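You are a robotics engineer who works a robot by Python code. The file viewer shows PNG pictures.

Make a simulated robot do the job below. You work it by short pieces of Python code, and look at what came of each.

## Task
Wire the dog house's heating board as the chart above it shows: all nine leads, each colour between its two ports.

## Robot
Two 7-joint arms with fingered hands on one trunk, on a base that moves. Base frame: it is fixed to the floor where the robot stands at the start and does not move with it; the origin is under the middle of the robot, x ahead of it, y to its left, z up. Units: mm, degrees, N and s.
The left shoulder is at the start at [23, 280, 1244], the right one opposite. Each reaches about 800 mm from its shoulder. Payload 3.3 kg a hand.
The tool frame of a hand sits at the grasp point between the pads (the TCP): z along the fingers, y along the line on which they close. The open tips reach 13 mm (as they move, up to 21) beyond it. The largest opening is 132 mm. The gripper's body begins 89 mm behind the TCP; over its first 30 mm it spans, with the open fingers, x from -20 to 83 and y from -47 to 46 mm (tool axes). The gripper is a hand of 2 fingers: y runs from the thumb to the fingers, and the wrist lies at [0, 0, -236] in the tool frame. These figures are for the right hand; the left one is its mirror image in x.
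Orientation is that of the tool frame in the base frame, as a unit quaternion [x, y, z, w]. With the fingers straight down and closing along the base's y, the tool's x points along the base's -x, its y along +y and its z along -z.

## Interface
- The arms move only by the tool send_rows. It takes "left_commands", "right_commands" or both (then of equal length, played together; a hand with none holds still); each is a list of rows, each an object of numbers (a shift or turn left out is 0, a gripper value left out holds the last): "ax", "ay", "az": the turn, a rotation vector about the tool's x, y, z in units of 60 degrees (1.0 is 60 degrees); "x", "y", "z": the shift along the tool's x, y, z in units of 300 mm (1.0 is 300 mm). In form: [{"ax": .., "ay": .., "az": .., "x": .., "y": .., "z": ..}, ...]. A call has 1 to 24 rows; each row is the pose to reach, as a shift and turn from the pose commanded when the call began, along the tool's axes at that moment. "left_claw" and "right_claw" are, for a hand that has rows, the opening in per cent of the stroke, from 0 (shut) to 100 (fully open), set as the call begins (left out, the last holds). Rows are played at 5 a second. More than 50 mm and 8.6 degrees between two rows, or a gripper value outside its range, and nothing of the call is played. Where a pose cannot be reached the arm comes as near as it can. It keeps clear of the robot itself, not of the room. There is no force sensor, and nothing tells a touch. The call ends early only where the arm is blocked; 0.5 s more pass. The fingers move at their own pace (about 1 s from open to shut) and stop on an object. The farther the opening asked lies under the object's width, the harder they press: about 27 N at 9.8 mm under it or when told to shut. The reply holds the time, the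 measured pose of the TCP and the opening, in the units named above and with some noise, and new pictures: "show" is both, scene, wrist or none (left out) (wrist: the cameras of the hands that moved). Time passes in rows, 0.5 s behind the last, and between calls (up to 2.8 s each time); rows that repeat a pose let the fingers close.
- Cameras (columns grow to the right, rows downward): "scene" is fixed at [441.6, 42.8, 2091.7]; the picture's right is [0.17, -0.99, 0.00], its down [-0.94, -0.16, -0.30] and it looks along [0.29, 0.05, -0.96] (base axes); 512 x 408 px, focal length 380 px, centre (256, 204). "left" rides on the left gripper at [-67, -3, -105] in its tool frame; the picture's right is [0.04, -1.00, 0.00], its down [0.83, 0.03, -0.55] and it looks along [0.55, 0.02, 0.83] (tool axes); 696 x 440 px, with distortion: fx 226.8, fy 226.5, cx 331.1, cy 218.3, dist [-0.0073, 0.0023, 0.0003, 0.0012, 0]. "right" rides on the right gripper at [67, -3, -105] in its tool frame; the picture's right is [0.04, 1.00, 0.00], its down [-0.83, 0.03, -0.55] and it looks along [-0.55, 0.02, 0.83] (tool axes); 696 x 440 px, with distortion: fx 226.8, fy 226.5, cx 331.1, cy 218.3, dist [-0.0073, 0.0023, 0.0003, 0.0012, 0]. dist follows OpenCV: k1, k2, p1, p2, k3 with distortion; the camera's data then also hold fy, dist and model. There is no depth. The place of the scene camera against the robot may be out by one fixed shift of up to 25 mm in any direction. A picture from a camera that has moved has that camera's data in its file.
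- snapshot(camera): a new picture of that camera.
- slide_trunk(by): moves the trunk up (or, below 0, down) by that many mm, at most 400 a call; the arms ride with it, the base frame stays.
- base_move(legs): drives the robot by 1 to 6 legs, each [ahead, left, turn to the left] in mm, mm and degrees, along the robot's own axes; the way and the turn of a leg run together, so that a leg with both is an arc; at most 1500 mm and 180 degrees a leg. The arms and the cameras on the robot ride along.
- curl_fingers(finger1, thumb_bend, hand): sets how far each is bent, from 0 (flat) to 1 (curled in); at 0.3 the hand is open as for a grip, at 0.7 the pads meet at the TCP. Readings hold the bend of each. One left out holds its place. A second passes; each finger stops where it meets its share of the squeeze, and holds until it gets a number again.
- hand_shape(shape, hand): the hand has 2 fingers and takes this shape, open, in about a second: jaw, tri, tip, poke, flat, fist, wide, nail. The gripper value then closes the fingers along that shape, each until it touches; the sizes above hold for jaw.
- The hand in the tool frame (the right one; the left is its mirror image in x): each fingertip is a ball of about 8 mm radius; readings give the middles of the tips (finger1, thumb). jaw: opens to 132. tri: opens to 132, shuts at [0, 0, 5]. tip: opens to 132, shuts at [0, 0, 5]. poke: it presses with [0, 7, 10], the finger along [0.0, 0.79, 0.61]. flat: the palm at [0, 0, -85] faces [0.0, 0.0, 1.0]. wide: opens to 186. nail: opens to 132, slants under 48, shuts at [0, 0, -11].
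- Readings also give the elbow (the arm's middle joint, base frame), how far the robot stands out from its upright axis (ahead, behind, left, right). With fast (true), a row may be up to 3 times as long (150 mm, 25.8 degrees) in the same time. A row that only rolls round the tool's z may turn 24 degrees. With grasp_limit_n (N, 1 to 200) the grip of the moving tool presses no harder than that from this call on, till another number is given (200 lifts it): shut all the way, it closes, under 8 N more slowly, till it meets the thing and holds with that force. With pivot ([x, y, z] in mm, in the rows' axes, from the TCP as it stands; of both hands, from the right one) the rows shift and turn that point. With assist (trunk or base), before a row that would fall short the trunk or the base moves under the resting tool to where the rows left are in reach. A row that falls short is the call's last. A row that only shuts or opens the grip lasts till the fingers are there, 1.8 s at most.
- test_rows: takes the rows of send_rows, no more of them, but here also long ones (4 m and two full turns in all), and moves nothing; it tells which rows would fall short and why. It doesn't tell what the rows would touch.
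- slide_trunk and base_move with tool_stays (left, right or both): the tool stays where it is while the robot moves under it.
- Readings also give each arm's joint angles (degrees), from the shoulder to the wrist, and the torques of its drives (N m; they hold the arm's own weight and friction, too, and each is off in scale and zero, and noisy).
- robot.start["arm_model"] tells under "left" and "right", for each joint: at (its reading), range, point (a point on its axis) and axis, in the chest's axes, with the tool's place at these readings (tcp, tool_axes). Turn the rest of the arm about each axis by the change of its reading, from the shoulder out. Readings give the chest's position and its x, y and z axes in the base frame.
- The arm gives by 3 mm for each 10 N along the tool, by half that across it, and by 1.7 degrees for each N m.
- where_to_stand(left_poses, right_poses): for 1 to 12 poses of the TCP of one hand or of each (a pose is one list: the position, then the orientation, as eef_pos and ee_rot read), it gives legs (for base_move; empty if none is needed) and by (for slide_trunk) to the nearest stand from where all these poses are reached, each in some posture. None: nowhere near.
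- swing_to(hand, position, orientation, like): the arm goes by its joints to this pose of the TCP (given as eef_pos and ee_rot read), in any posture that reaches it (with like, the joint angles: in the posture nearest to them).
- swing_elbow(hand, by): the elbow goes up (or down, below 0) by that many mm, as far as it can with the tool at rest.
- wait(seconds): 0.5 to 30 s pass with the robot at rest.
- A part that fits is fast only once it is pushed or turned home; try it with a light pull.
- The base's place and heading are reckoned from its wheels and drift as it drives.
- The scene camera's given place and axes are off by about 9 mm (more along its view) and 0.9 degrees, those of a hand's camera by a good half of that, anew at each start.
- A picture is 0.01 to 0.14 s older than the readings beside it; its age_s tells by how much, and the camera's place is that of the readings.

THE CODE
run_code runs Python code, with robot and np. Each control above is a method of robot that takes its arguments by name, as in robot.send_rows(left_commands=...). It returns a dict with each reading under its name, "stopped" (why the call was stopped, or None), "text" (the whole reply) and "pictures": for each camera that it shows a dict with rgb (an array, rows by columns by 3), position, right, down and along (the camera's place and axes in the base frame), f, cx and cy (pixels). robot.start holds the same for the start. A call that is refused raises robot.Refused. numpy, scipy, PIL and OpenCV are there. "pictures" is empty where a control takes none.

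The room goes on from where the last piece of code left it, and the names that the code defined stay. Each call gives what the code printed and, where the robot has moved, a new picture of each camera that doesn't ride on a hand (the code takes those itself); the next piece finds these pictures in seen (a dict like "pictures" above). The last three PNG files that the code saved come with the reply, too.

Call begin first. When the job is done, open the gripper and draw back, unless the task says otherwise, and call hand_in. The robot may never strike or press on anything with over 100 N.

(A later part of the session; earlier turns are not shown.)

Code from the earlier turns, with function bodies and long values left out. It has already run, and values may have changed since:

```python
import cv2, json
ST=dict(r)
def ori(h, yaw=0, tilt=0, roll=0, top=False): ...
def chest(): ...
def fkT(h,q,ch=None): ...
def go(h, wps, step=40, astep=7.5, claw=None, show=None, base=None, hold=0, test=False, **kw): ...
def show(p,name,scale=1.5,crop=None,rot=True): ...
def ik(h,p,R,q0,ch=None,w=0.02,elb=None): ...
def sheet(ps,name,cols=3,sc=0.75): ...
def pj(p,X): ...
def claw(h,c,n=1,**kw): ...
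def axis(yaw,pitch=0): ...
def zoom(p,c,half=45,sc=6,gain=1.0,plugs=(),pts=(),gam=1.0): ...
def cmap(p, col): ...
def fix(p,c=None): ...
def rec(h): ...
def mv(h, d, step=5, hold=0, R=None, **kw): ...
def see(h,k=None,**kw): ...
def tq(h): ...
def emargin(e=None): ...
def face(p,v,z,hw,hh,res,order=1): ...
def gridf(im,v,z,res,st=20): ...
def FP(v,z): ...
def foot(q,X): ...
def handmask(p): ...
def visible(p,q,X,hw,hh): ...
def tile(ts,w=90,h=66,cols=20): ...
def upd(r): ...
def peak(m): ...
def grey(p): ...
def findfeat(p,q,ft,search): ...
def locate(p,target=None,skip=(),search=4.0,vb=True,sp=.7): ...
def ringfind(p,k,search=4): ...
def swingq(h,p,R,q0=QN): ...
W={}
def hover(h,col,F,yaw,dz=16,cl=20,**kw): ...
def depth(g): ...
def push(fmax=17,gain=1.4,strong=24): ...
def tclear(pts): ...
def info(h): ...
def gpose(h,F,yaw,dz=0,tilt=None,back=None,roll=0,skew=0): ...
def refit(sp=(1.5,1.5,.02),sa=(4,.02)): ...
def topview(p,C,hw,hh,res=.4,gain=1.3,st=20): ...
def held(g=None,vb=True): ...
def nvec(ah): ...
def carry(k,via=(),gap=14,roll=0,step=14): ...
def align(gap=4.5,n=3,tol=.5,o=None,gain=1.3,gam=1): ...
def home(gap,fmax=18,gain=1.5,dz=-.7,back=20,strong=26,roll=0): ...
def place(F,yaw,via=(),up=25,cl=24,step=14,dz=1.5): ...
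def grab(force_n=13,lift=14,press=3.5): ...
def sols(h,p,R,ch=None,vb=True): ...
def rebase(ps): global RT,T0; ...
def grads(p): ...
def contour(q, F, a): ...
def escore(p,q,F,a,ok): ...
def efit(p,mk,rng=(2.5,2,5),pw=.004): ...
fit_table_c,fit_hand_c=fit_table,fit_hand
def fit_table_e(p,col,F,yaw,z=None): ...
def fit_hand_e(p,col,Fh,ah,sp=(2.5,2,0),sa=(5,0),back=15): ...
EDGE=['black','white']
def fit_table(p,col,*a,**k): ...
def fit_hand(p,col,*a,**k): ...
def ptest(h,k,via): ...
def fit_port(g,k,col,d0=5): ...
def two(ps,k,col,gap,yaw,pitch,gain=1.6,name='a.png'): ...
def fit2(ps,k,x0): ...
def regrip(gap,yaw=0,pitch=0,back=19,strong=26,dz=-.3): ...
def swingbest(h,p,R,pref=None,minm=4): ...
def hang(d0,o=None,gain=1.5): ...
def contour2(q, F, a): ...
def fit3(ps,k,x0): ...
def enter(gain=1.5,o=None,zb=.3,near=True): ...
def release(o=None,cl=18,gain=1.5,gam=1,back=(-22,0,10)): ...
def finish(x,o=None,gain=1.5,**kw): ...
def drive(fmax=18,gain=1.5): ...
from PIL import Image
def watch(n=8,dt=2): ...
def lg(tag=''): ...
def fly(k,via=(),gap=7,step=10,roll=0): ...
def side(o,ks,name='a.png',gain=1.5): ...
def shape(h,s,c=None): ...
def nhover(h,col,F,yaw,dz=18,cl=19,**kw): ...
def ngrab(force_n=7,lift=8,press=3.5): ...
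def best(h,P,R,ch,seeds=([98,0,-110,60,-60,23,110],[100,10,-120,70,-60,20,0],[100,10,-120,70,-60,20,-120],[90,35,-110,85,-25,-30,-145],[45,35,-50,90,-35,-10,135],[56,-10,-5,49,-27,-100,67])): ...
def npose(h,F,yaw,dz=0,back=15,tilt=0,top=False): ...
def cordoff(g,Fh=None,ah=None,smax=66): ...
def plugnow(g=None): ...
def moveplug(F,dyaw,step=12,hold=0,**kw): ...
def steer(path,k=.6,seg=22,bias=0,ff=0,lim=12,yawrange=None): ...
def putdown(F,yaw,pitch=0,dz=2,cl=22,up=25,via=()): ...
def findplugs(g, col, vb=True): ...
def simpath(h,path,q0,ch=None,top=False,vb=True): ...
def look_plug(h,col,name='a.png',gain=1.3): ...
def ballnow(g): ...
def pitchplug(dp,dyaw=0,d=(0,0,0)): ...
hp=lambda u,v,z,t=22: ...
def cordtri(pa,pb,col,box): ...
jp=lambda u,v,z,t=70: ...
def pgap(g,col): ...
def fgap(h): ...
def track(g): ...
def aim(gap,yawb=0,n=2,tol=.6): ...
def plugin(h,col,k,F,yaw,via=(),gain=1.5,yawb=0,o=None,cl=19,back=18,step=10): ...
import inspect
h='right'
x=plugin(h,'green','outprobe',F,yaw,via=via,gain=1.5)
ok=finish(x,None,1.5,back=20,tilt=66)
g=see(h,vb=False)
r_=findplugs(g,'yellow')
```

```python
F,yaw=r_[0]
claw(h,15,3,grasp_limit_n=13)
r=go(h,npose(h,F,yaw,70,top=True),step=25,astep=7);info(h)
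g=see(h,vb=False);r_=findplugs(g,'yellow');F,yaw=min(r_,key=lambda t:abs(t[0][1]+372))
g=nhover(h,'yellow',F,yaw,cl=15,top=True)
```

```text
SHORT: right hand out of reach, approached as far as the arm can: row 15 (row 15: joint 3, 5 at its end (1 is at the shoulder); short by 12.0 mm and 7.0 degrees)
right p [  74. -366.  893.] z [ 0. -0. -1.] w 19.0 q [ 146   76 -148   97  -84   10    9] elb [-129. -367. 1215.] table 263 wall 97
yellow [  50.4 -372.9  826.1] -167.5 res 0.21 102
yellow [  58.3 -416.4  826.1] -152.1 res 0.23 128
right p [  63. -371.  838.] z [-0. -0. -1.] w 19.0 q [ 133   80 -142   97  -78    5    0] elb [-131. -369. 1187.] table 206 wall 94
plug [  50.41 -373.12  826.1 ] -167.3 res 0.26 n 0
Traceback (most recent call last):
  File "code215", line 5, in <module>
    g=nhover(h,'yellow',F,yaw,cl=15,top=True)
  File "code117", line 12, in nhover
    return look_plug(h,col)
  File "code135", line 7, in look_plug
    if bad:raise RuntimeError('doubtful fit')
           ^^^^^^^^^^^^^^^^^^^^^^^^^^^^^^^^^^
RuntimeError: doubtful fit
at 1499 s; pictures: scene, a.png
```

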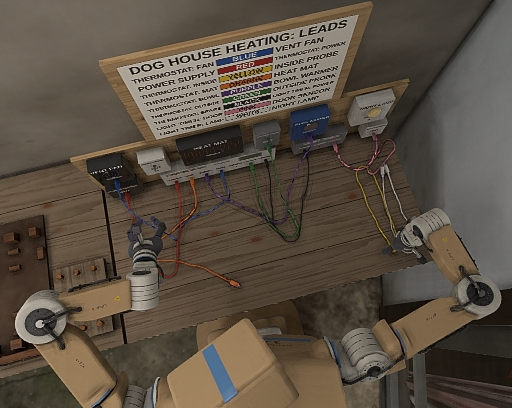

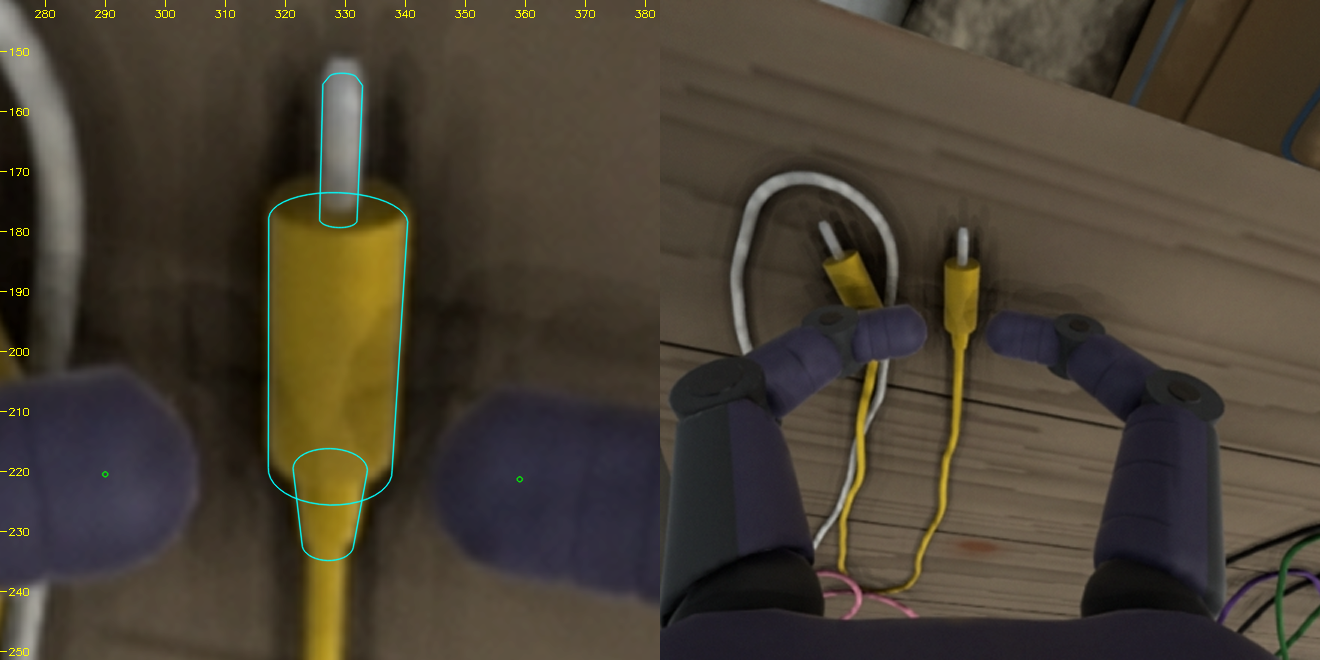

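```python
g=W['g'];m=cmap(g,'yellow');print(m.min(),m.max())
c=cv2.resize((np.clip(m,0,1)*255).astype(np.uint8)[140:260,270:390],None,fx=6,fy=6,interpolation=cv2.INTER_CUBIC);Image.fromarray(c).save('a.png')
print(g['rgb'][195,312:345:2]);print(g['rgb'][166:182,322])
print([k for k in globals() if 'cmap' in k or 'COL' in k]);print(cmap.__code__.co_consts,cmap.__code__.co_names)
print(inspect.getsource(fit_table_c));print(EDGE)
```

```text
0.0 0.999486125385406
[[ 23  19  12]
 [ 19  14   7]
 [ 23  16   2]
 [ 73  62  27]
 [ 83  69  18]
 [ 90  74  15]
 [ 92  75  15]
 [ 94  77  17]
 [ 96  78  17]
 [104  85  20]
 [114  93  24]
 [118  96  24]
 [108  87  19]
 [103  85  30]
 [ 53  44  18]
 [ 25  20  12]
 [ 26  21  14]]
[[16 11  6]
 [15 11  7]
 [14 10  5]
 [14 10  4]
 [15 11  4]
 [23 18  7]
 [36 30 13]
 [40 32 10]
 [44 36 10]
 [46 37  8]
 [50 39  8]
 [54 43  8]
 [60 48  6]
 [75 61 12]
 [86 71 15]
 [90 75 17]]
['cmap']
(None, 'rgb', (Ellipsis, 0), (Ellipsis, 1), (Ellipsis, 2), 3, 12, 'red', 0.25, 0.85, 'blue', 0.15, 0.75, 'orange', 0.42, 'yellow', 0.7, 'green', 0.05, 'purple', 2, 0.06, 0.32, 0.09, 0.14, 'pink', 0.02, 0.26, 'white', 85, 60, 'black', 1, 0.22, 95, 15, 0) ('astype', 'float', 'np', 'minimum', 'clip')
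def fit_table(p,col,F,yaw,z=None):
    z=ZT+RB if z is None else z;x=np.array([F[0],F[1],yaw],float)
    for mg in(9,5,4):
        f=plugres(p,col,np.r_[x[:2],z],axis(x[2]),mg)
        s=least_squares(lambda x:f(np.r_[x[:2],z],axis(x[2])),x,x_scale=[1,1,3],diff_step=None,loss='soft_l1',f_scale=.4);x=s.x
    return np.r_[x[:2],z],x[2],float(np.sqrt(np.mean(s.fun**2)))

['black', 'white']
at 1499 s; pictures: a.png
```

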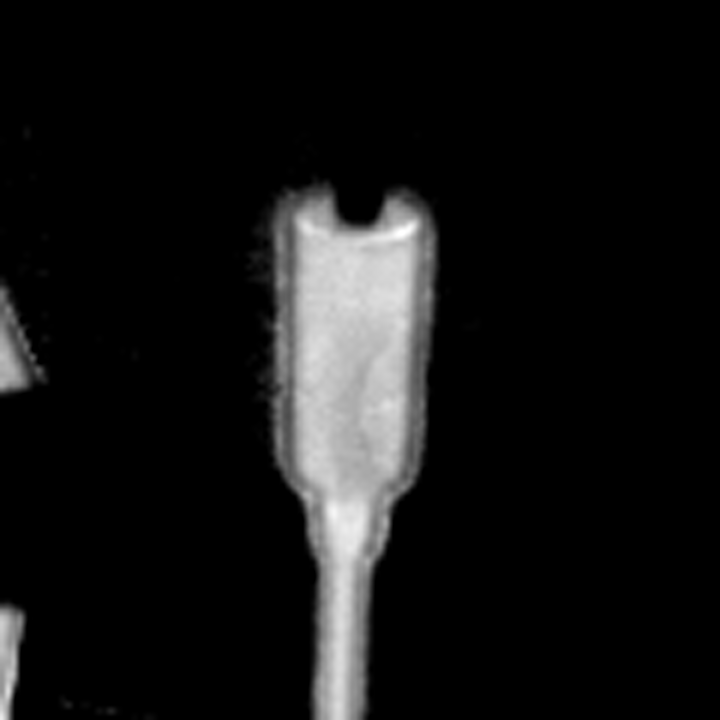

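```python
_cmap0=cmap
def cmap(p,col):
    m=_cmap0(p,col)
    return np.clip((m-.08)/.72,0,1) if col=='yellow' else m
def look_plug(h,col,name='a.png',gain=1.3):
    g=see(h,vb=False);F,yaw,e=fit_table(g,col,W['F'],W['yaw']);print('plug',F,round(yaw,1),'res %.2f'%e,'n',g['n'])
    bad=abs(yaw-W['yaw'])>22 or np.linalg.norm(F-W['F'])>12 or (col not in EDGE and e>(.3 if col=='yellow' else .24))
    if name or bad:sheet([zoom(g,pj(fix(g),F-12*axis(yaw)),55,6,gain,[(F,axis(yaw),col)],g['tips']),cv2.resize(np.clip(g['rgb']*gain,0,255).astype(np.uint8),(1044,660),interpolation=cv2.INTER_CUBIC)[:,192:852]],name or 'a.png',2,1)
    W['g']=g
    if bad:raise RuntimeError('doubtful fit')
    W.update(F=F,yaw=yaw);return g
g=look_plug(h,'yellow')
ngrab(7,12,press=4.5)
```

```text
plug [  50.01 -373.08  826.1 ] -167.7 res 0.20 n 0
touch 2 [ 0.06 -0.01 -4.84] ball height 15.1 n 0
Traceback (most recent call last):
  File "code217", line 13, in <module>
    ngrab(7,12,press=4.5)
    ~~~~~^^^^^^^^^^^^^^^^
AssertionError: stopped high
at 1501 s; pictures: scene, a.png
```

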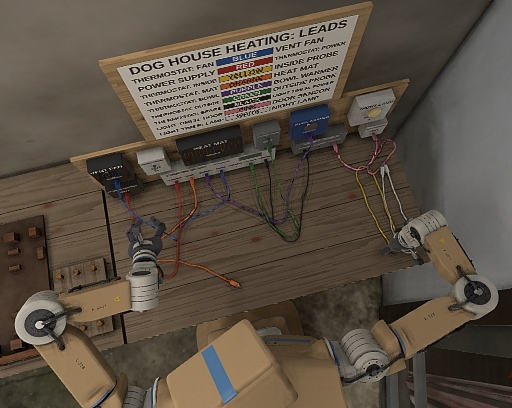

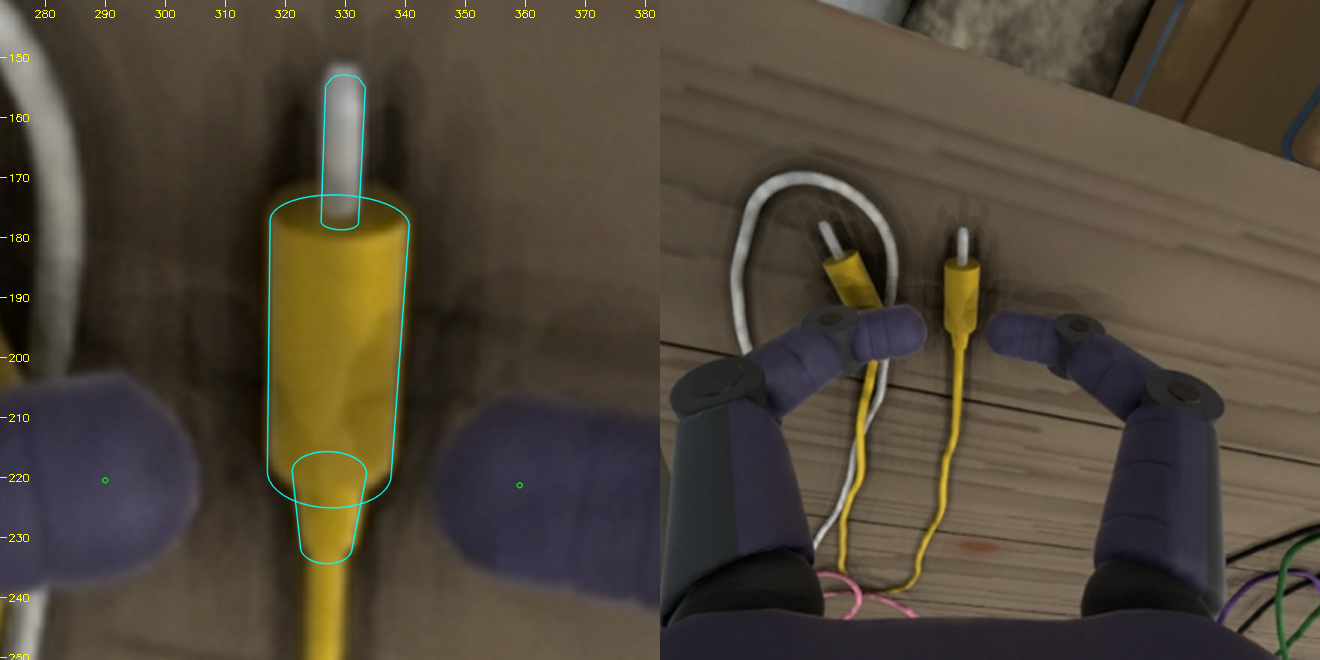

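```python
g=see(h,vb=False);info(h)
sheet([zoom(g,np.array([325,205]),90,5,1.5,[],g['tips'])],'a.png',1,1)
print(ST['right_fingertips'])
```

```text
right p [  64. -370.  824.] z [-0.   -0.01 -1.  ] w 19.2 q [ 127   80 -138   97  -76    3    1] elb [-133. -371. 1176.] table 194 wall 91
[[0.1, 17.5, -10.6], [0.9, -18.1, -12.4]]
at 1501 s; pictures: a.png
```

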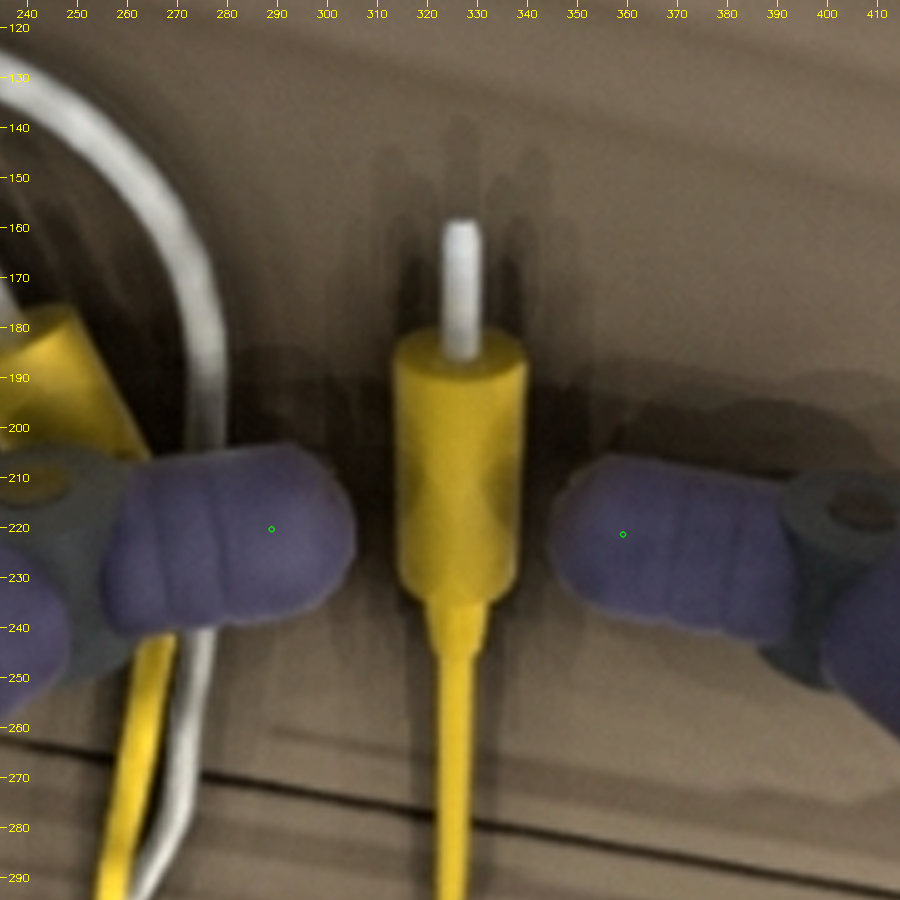

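```python
mv(h,[0,0,1.5]);mv(h,[-3,18,0],step=4,hold=1)
W['F']=W['F']+np.array([-2,13,0]);g=look_plug(h,'yellow');info(h)
```

```text
plug [  48.74 -356.53  826.1 ] -175.3 res 0.19 n 0
right p [  63. -350.  821.] z [-0.  0. -1.] w 19.3 q [ 126   81 -136  101  -77    2    5] elb [-136. -375. 1175.] table 191 wall 87
at 1503 s; pictures: scene, a.png
```

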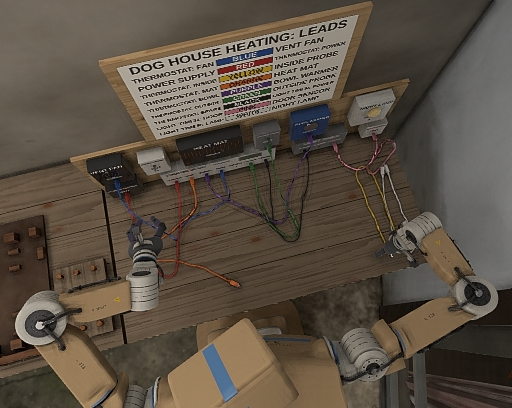

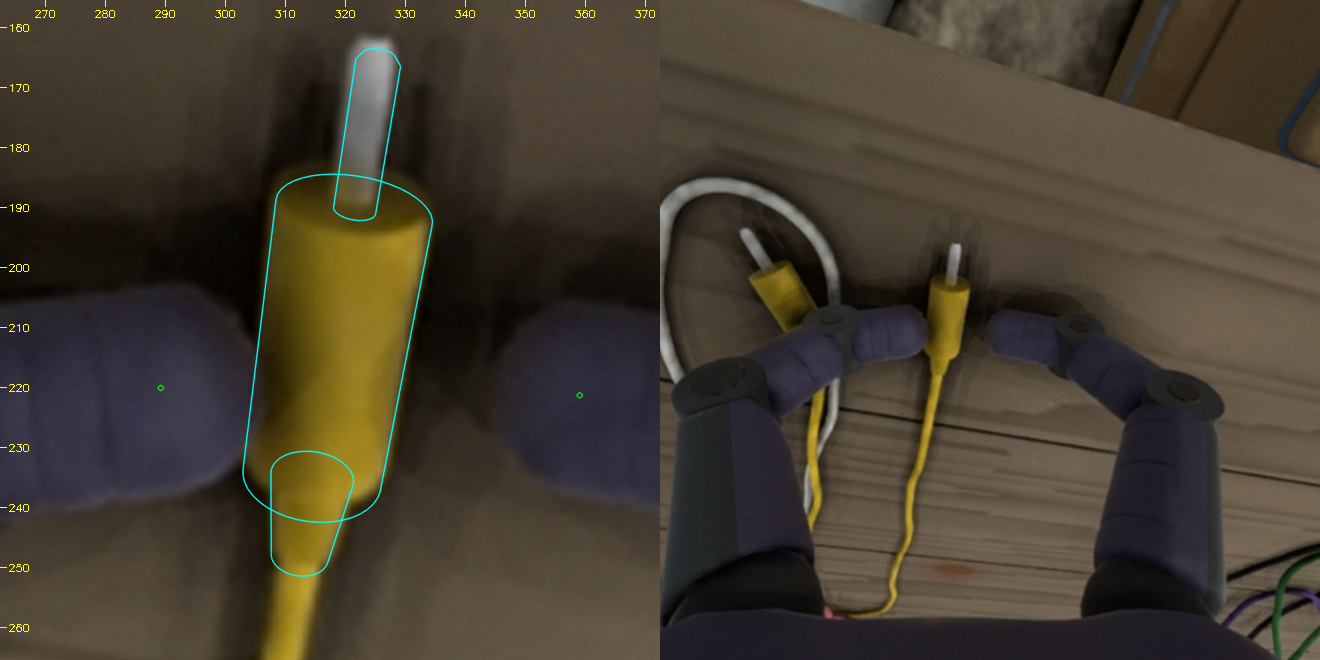

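```python
W['F']=W['F']+np.array([0,2.,0])
ngrab(7,12,press=4.5)
```

```text
touch 6 [ 0.39 -0.12 -7.56] ball height 7.2 n 0
held [13.91 -0.02 -9.95] [ 1.    0.02 -0.  ] w 11.1 ball 7.78 res 0.21 [-0.33  0.21 -6.06]
  held t=1510 w=9.5 [ 0.42 -0.02 -0.1 ] [[0.2, 10.9, -12.7], [0.0, -13.3, -11.9]]
at 1510 s; pictures: scene, a.png
```

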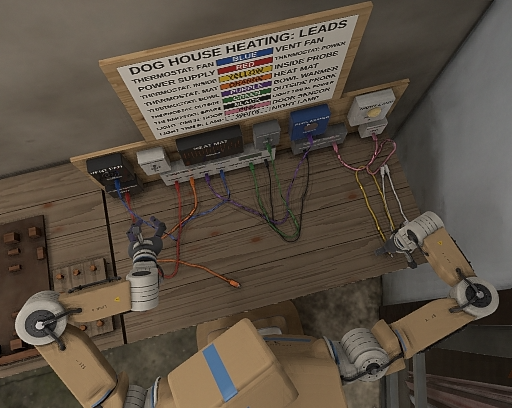

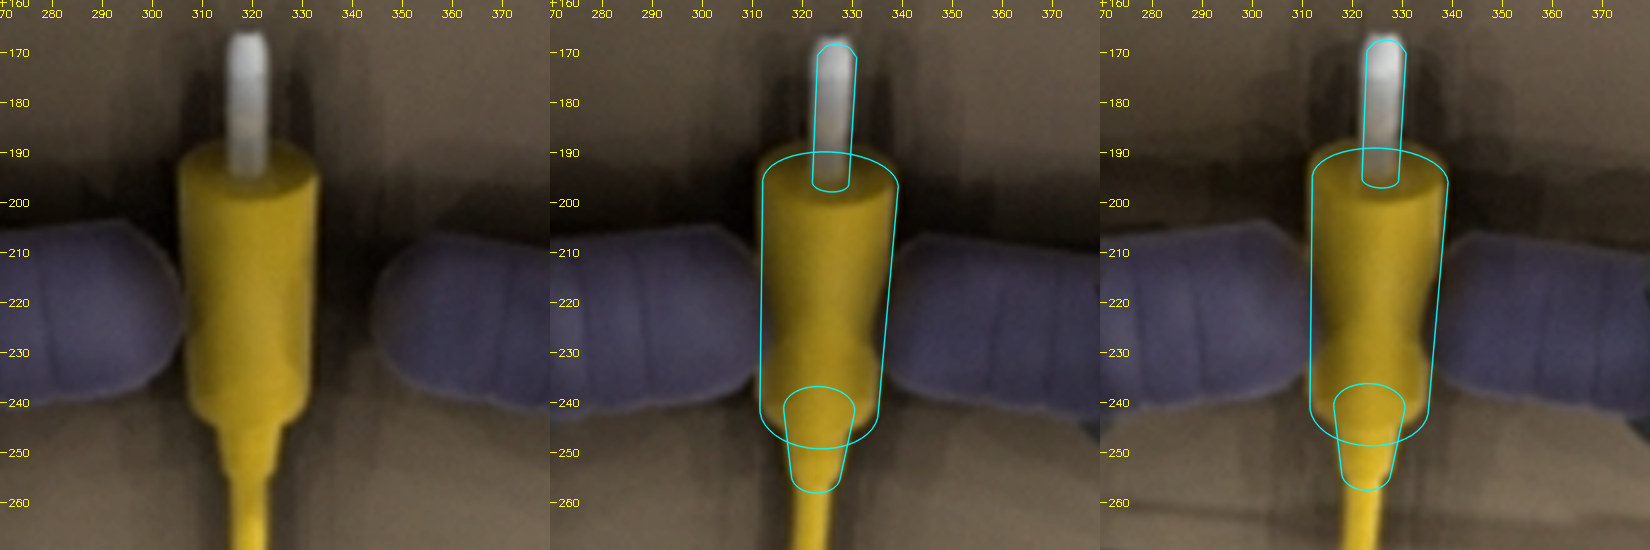

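```python
steer([(35,-320,14),(35,-250,14),(45,-180,14)],ff=-4,lim=10,seg=25)
show(W['g'],'a.png',1.6,rot=False)
```

```text
[  41. -337.  839.] yaw 180 cord 1 w 9.5 [ 0.2  0.1 -0.2]
[  35. -319.  839.] yaw 175 cord 1 w 9.5 [-0. -0.  0.]
[  36. -299.  839.] yaw 171 cord 1 w 9.5 [-0.  -0.  -0.2]
[  35. -273.  842.] yaw 166 cord 1 w 9.5 [ 0.1  0.  -0.1]
[  34. -248.  840.] yaw 161 cord 0 w 9.5 [-0.  0.  0.]
[  38. -227.  840.] yaw 157 cord 0 w 9.5 [ 0.  -0.   0.2]
[  43. -203.  841.] yaw 152 cord 0 w 9.5 [-0.  -0.   0.1]
[  44. -180.  840.] yaw 148 cord 0 w 9.5 [-0.1 -0.1 -0.3]
right p [  57. -187.  830.] z [ 0.   -0.01 -1.  ] w 9.5 q [ 116   64 -125  132  -74   -2   94] elb [ -56. -343. 1200.] table 201 wall 149
at 1517 s; pictures: scene, a.png
```

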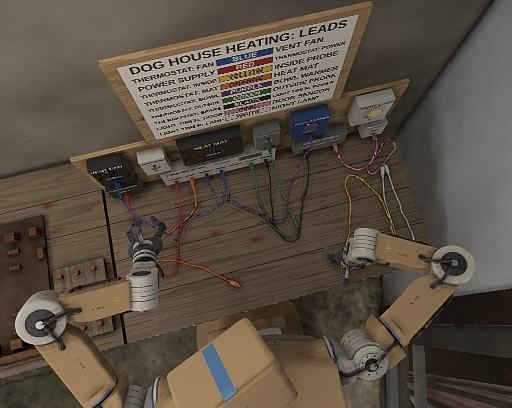

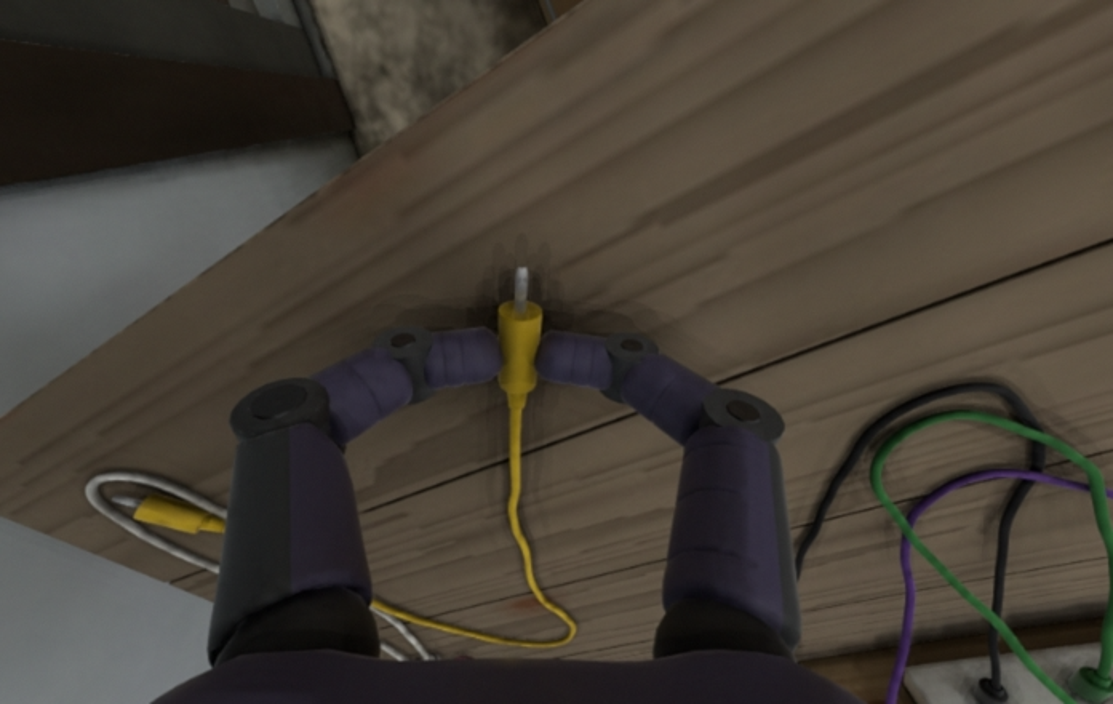

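```python
steer([(55,-100,14),(65,-30,14),(72,20,14)],ff=-4,lim=10,seg=25,yawrange=(112,170))
show(W['g'],'a.png',1.6,rot=False)
```

```text
[  48. -159.  840.] yaw 144 cord -1 w 9.5 [0.1 0.1 0.4]
[  52. -140.  840.] yaw 141 cord -1 w 9.5 [-0.2 -0.  -0.3]
[  50. -122.  840.] yaw 138 cord -2 w 9.5 [ 0.   0.  -0.2]
[ 55. -99. 840.] yaw 135 cord -1 w 9.5 [ 0.1 -0.1  0.1]
[ 58. -78. 840.] yaw 132 cord -1 w 9.5 [-0.1 -0.  -0. ]
[ 61. -54. 840.] yaw 129 cord -2 w 9.6 [ 0.  -0.1  0. ]
[ 64. -30. 839.] yaw 126 cord -1 w 9.6 [ 0.  -0.   0.2]
[ 68. -13. 840.] yaw 123 cord -2 w 9.6 [ 0.  -0.1 -0.5]
[ 70.   4. 842.] yaw 120 cord -3 w 9.6 [0.1 0.1 0.3]
[ 73.  20. 841.] yaw 117 cord -3 w 9.6 [-0.1 -0.   0.1]
right p [ 80.   8. 830.] z [-0. -0. -1.] w 9.6 q [ 107   22 -113  127  -68    1  163] elb [  81. -179. 1213.] table 200 wall 367
at 1527 s; pictures: scene, a.png
```

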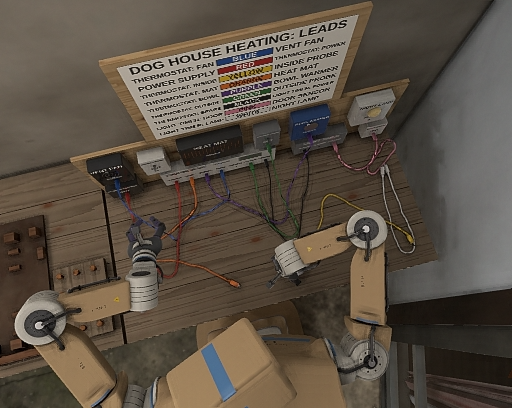

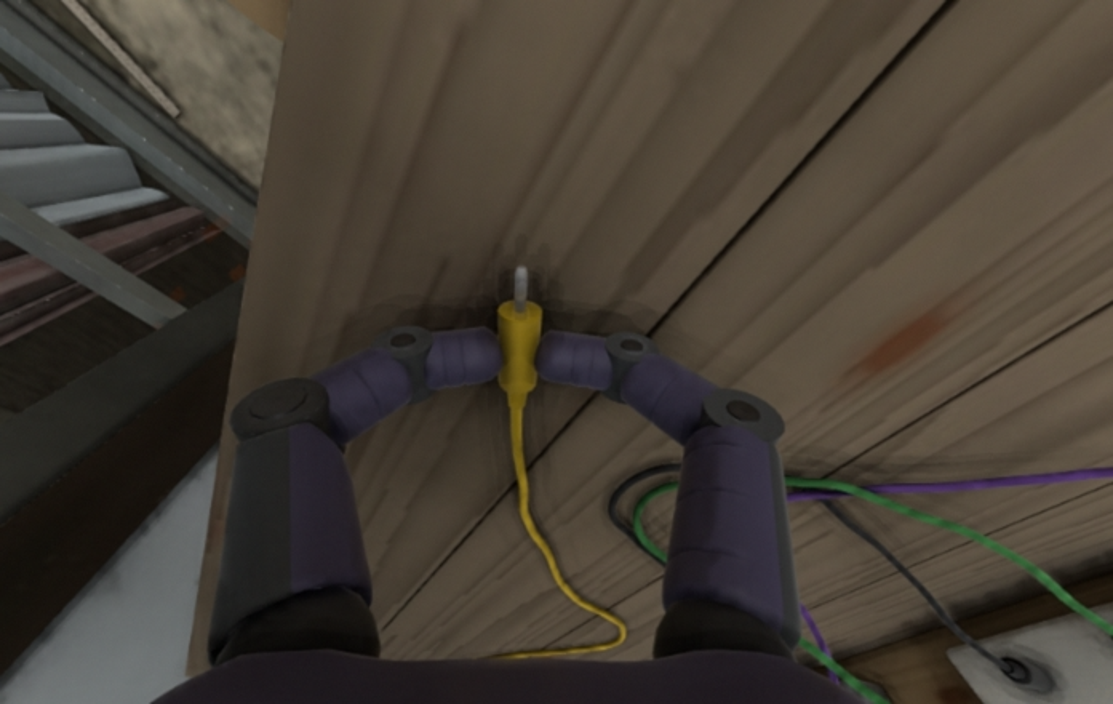

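```python
putdown((76,28),116,dz=2,up=40,cl=20)
g=see(h,vb=False);r_=findplugs(g,'yellow')
swingq(h,(200,-200,1000),ori(h,0,25,top=True),[136,47,-117,124,-70,-1,-107])
g=see(h,vb=False);show(g,'a.png',2,rot=False);r_=findplugs(g,'yellow')
```

```text
right p [ 81.  15. 817.] z [ 0. -0. -1.] w 9.6 q [ 105   20 -114  125  -68   -1  164] elb [  85. -168. 1202.] table 187 wall 379
  held t=1528 w=9.6 [-0.3   0.09 -0.27] [[0.2, 10.9, -12.7], [0.0, -13.3, -11.9]]
yellow [ 73.9  26.1 826.1] 117.1 res 0.13 128
plan [ 141.   60. -122.  120.  -74.    5. -125.] 0.0 [ -80. -333. 1265.] 10
right p [ 201. -200. 1000.] z [ 0.42 -0.   -0.91] w 26.6 q [ 139   62 -118  120  -77    5 -125] elb [ -78. -337. 1260.] table 332 wall 147
at 1536 s; pictures: scene, a.png
```

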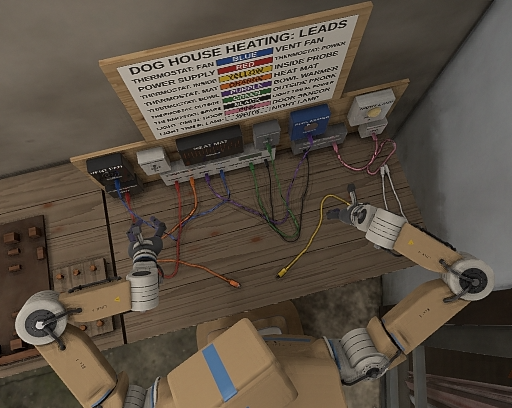

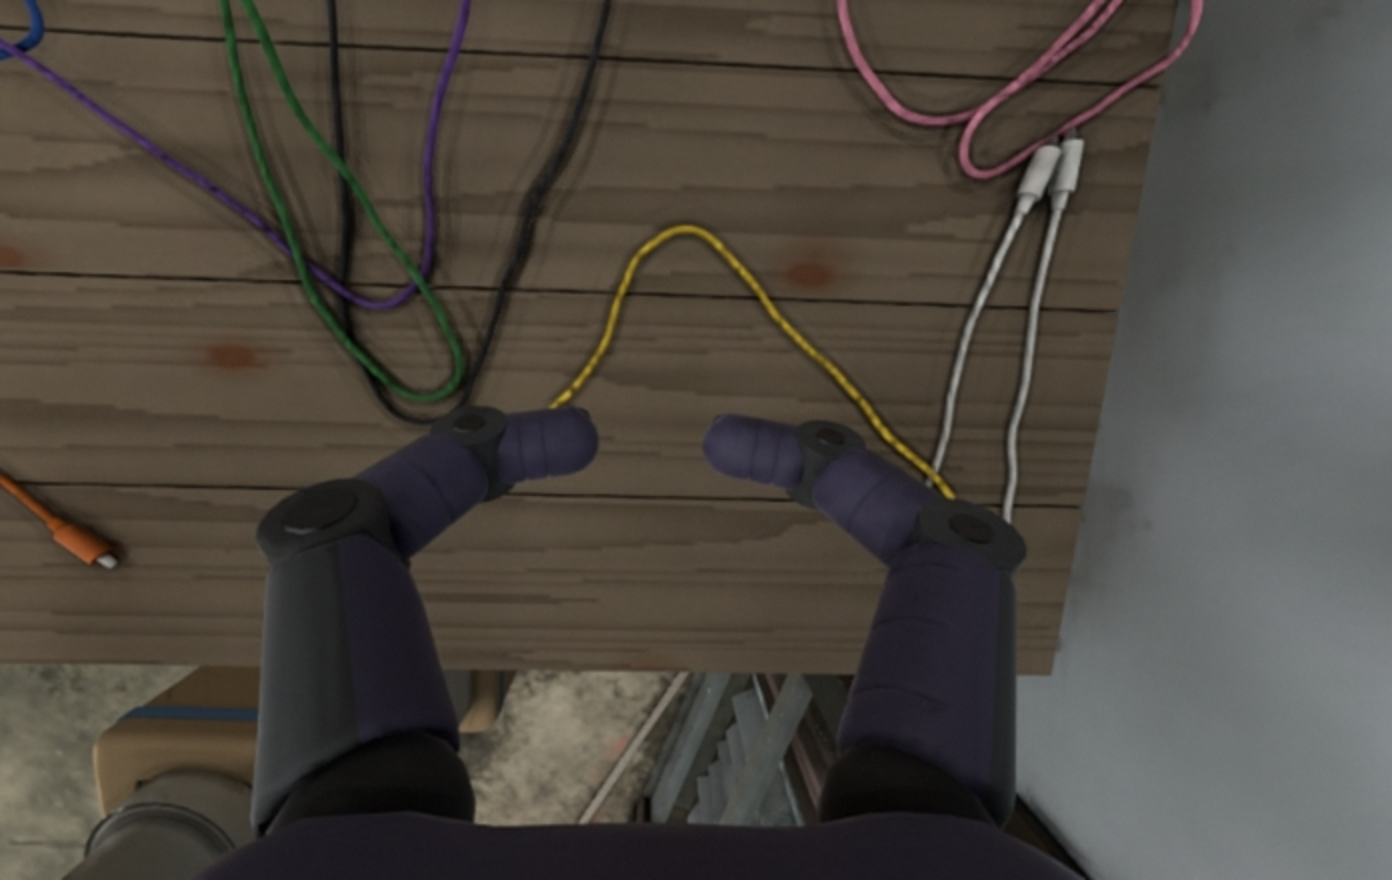

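```python
c,C=chest();print(c)
def chat(v,du=0,dz=0): 
    c,C=chest();return (np.array([c[0]+du,v,c[2]+dz]),C)
for v,du in [(0,0),(0,-50),(-30,-40)]:
    print('base',v,du)
    print(' yellow');simpath('left',[(74,26,0,117),(70,120,15,100),(110,250,15,60),(220,330,15,20),(300,340,15,0)],[104,10,-110,120,-66,0,60],ch=chat(v,du))
    print(' orange');simpath('left',[(78,165,0,-128),(150,110,15,-80),(230,110,15,-40),(300,150,15,-5)],[104,20,-117,120,-66,0,-30],ch=chat(v,du))
```

```text
[-198.3   193.83 1153.2 ]
base 0 0
 yellow
(74, 26, 0, 117) [  90.  -23. -111.   40.  -84.   27.  172.] err 82.2 margin 0 elb [  79.  131. 1135.] 
(70, 120, 15, 100) [ 87.  19. -91.  99. -84.   6. 172.] err 62.7 margin 0 elb [ 112.  334. 1128.] 
(110, 250, 15, 60) [ 105.   38. -111.  128.  -73.   -0.  150.] err 0.1 margin 11 elb [  75.  427. 1197.] 
(220, 330, 15, 20) [ 110.   42. -123.   98.  -67.   10.   76.] err 0.1 margin 17 elb [  59.  446. 1210.] 
(300, 340, 15, 0) [ 106.   29. -128.   67.  -65.   23.   41.] err 0.1 margin 19 elb [  92.  391. 1200.] 
 orange
(78, 165, 0, -128) [ 107.   22. -118.  127.  -64.   -2.  -26.] err 0.0 margin 17 elb [ 102.  356. 1212.] 
(150, 110, 15, -80) [ 107.   13. -115.  107.  -65.    8.   14.] err 0.0 margin 19 elb [ 111.  308. 1218.] 
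(230, 110, 15, -40) [ 105.    8. -117.   84.  -66.   15.   38.] err 0.0 margin 18 elb [ 114.  283. 1207.] 
(300, 150, 15, -5) [ 102.    4. -121.   59.  -68.   24.   54.] err 0.1 margin 16 elb [ 117.  264. 1190.] 
base 0 -50
 yellow
(74, 26, 0, 117) [  91.  -23. -110.   36.  -84.   23.  172.] err 57.5 margin 0 elb [  29.  131. 1139.] 
(70, 120, 15, 100) [ 91.  14. -94.  91. -84.   7. 172.] err 41.3 margin 0 elb [  67.  310. 1146.] 
(110, 250, 15, 60) [ 105.   35. -112.  114.  -72.    4.  139.] err 0.0 margin 12 elb [  31.  415. 1200.] 
(220, 330, 15, 20) [ 108.   34. -126.   80.  -65.   17.   68.] err 0.1 margin 19 elb [  32.  411. 1208.] 
(300, 340, 15, 0) [ 101.   14. -144.   39.  -58.   44.   36.] err 0.4 margin 3 elb [  65.  324. 1176.] 
 orange
(78, 165, 0, -128) [ 106.   22. -118.  114.  -64.    3.  -37.] err 0.0 margin 20 elb [  53.  355. 1210.] 
(150, 110, 15, -80) [ 106.   11. -116.   91.  -66.   13.    2.] err 0.0 margin 18 elb [  63.  297. 1210.] 
(230, 110, 15, -40) [ 102.    1. -120.   62.  -68.   23.   24.] err 0.1 margin 16 elb [  66.  250. 1192.] 
(300, 150, 15, -5) [  98.  -10. -147.   30.  -57.   51.   51.] err 1.3 margin 0 elb [  59.  200. 1159.] 
base -30 -40
 yellow
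(74, 26, 0, 117) [  92.  -21. -114.   40.  -84.   28.  172.] err 67.6 margin 0 elb [  45.  111. 1143.] 
(70, 120, 15, 100) [ 90.  22. -93.  99. -84.   5. 172.] err 42.6 margin 0 elb [  69.  322. 1141.] 
(110, 250, 15, 60) [ 105.   41. -113.  117.  -73.    2.  136.] err 0.0 margin 11 elb [  24.  413. 1197.] 
(220, 330, 15, 20) [ 108.   39. -125.   82.  -66.   16.   65.] err 0.1 margin 18 elb [  29.  404. 1206.] 
(300, 340, 15, 0) [ 102.   20. -140.   42.  -61.   40.   31.] err 0.3 margin 7 elb [  70.  318. 1179.] 
 orange
(78, 165, 0, -128) [ 107.   28. -119.  119.  -65.    1.  -39.] err 0.0 margin 19 elb [  53.  355. 1210.] 
(150, 110, 15, -80) [ 106.   17. -116.   98.  -66.   10.    2.] err 0.0 margin 18 elb [  69.  297. 1212.] 
(230, 110, 15, -40) [ 104.    9. -119.   72.  -68.   19.   26.] err 0.1 margin 16 elb [  76.  256. 1199.] 
(300, 150, 15, -5) [  99.   -2. -134.   37.  -65.   39.   43.] err 0.3 margin 13 elb [  76.  205. 1171.]
at 1536 s; pictures: none, as the robot has not moved
```

```python
for v,du in [(0,0),(-20,-20)]:
    print('base',v,du)
    simpath('left',[(74,26,0,117),(70,120,15,100),(110,250,15,60),(220,330,15,20),(300,340,15,0)],[104,10,-110,120,-66,0,60],ch=chat(v,du),top=True)
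print(fkT('left',ik('left',*npose('left',(74,26),117,0,top=True),np.array([104,10,-110,120,-66,0,60.]),chat(0))[0],chat(0))[2].round(0))
```

```text
base 0 0
(74, 26, 0, 117) [ 105.   -9. -112.  102.  -64.    8.   49.] err 0.1 margin 14 elb [ 103.  196. 1206.] 
(70, 120, 15, 100) [ 110.    7. -115.  122.  -62.    3.   34.] err 0.0 margin 22 elb [ 109.  280. 1232.] 
(110, 250, 15, 60) [ 112.   35. -122.  128.  -64.    1.  -29.] err 0.1 margin 16 elb [  74.  415. 1228.] 
(220, 330, 15, 20) [ 112.   41. -128.   98.  -64.   12. -103.] err 0.1 margin 19 elb [  60.  442. 1219.] 
(300, 340, 15, 0) [ 107.   29. -132.   68.  -62.   25. -137.] err 0.1 margin 15 elb [  92.  389. 1206.] 
base -20 -20
(74, 26, 0, 117) [ 105.   -5. -113.  102.  -64.    8.   45.] err 0.1 margin 18 elb [  88.  197. 1208.] 
(70, 120, 15, 100) [ 110.   12. -117.  121.  -62.    4.   28.] err 0.0 margin 22 elb [  88.  283. 1232.] 
(110, 250, 15, 60) [ 113.   38. -124.  123.  -64.    3.  -37.] err 0.1 margin 20 elb [  46.  409. 1226.] 
(220, 330, 15, 20) [ 112.   40. -129.   91.  -63.   15. -109.] err 0.1 margin 18 elb [  42.  420. 1217.] 
(300, 340, 15, 0) [ 106.   25. -136.   57.  -61.   31. -143.] err 0.2 margin 11 elb [  79.  354. 1197.] 
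[[-175.  211. 1154.]
 [-173.  277. 1154.]
 [ -90.  260. 1174.]
 [ 102.  195. 1209.]
 [  72.   16. 1125.]
 [  81.   13. 1055.]
 [  81.   13. 1000.]]
at 1536 s; pictures: none, as the robot has not moved
```

```python
shape('right','jaw',30)
swingq('right',(290,-100,1070),ori('right',0,65,top=True),[26,8,-10,130,3,-85,94])
info('left');print(ST['stands out'])
```

```text
plan [  34.    7.   -8.  135.   17. -101.   83.] 0.1 [ -18. -126.  920.] 9
right p [ 291. -100. 1070.] z [ 0.91 -0.   -0.42] w 38.9 q [ 129   48 -114  135  -67  -44 -100] elb [ -19. -295. 1273.] table 304 wall 212
left p [ 302.  380. 1038.] z [ 0.82  0.   -0.57] w 20.6 q [ 125   24 -108  127  -82  -33  -76] elb [  67.  563. 1295.] table 308 
[529.0, 297.0, 439.0, 550.0]
at 1541 s; pictures: scene
```

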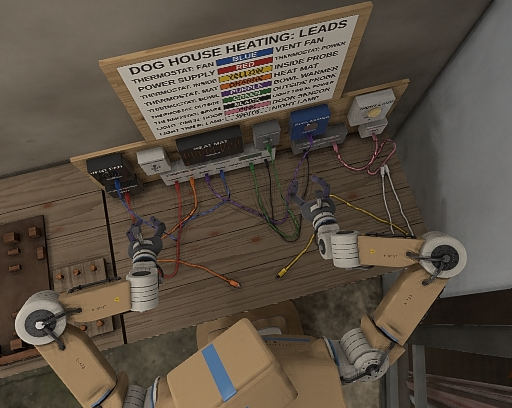

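```python
swingq('right',(300,-150,985),ori('right',0,70,top=True),[25,25,-35,115,25,-60,110])
print(ST['stands out'])
```

```text
plan [ 18.  34.   2. 129. -49. -60. 162.] 0.3 [-105. -255.  928.] 10
right p [ 302. -150.  986.] z [ 0.94  0.   -0.34] w 39.0 q [ 22  53 -16 130 -34 -58 173] elb [-110. -315.  994.] table 135 wall 156
[540.0, 297.0, 439.0, 586.0]
at 1546 s; pictures: scene
```

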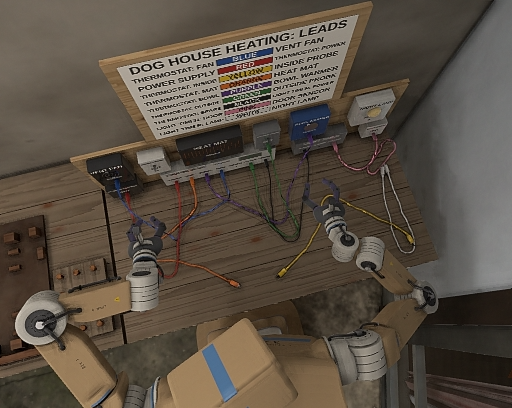

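```python
mv('right',[0,60,25],step=20);info('right')
r=upd(robot.swing_elbow(hand='right',by=-70));info('right');print(ST['stands out'])
```

```text
SHORT: right hand out of reach, approached as far as the arm can: row 4 (row 4: joint 5, 7 at its end (1 is at the shoulder); short by 9.0 mm and 0.0 degrees)
right p [ 303.  -97. 1004.] z [ 0.94 -0.   -0.34] w 39.0 q [ 28  11  10 132 -84 -73 174] elb [ -43. -153.  909.] table 37 wall 345
SHORT: right hand out of reach, approached as far as the arm can: row 1
right p [ 303.  -97. 1004.] z [ 0.94 -0.   -0.34] w 39.0 q [ 28  11  10 132 -84 -73 174] elb [ -42. -153.  910.] table 37 wall 345
[541.0, 297.0, 439.0, 397.0]
at 1548 s; pictures: scene
```

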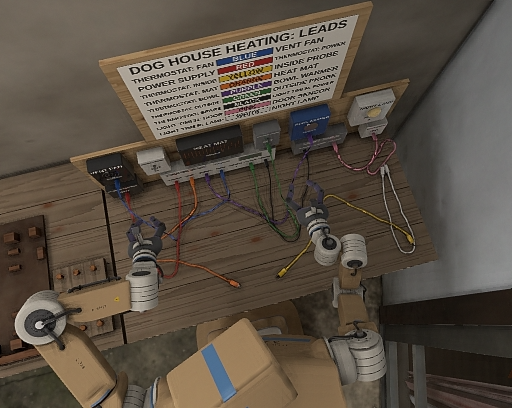

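```python
r=upd(robot.base_move(legs=[[1,-194,0]]));print(r['stopped'],chest()[0])
ps=[rec('left'),rec('right')];rebase(ps);info('left');info('right');print(chest()[0])
for h_ in('left','right'):see(h_)
sheet(ps,'a.png',2,1.2)
```

```text
None [-203.16    7.63 1153.9 ]
left loc [2.26 0.39 0.01] [ 0.   -0.    0.01] n 12 rms 0.03 []
right loc [ 3.03 -0.53 -0.22] [-0.   -0.    0.01] n 10 rms 0.05 []
angles -0.00462953729533744 0.09840282425207376
rebase 0.09840282425207376 [ 2.57 -0.47  0.  ]
left p [ 299.  194. 1038.] z [ 0.82  0.   -0.57] w 20.6 q [ 125   25 -108  127  -82  -33  -76] elb [  66.  376. 1295.] table 307 
right p [ 299. -282. 1004.] z [ 0.94 -0.   -0.33] w 39.0 q [ 29  10  10 132 -85 -74 174] elb [ -43. -334.  908.] table 37 wall 163
[-200.61    6.81 1153.9 ]
left loc [0.09 0.11 0.03] [-0.01 -0.01  0.06] n 12 rms 0.04 []
right loc [ 0.01 -0.57 -0.18] [-0.01  0.03  0.07] n 10 rms 0.05 []
at 1550 s; pictures: scene, a.png
```

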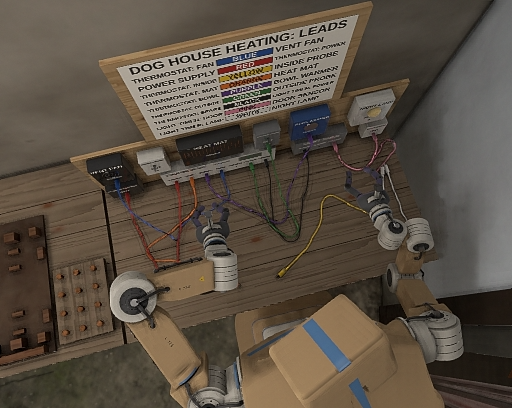

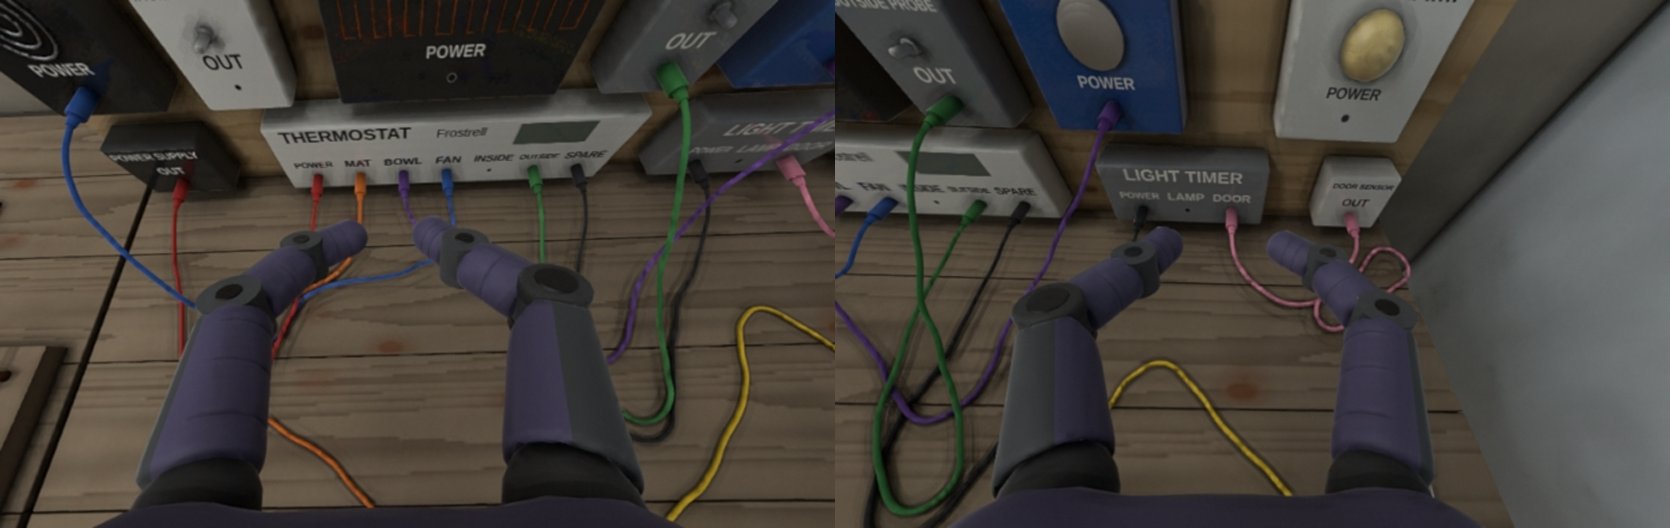

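```python
h='left';shape(h,'nail',19)
swingq(h,(235,260,985),ori(h,0,22,top=True),[119,44,-111,125,-72,-20,-100])
g=see(h,vb=False);show(g,'a.png',2,rot=False);r_=findplugs(g,'orange')
Image.fromarray(topview(g,(240,260),280,250,res=.5,st=50)).save('b.png')
```

```text
plan [ 133.   37. -118.  117.  -69.    5. -101.] 0.0 [  25.  434. 1304.] 15
left p [235. 259. 984.] z [ 0.38  0.   -0.93] w 24.6 q [ 132   37 -117  118  -70    5 -100] elb [  24.  439. 1303.] table 335 
orange [ 78.4 169.6 826.1] -130.6 res 0.13 208
at 1555 s; pictures: scene, a.png, b.png
```

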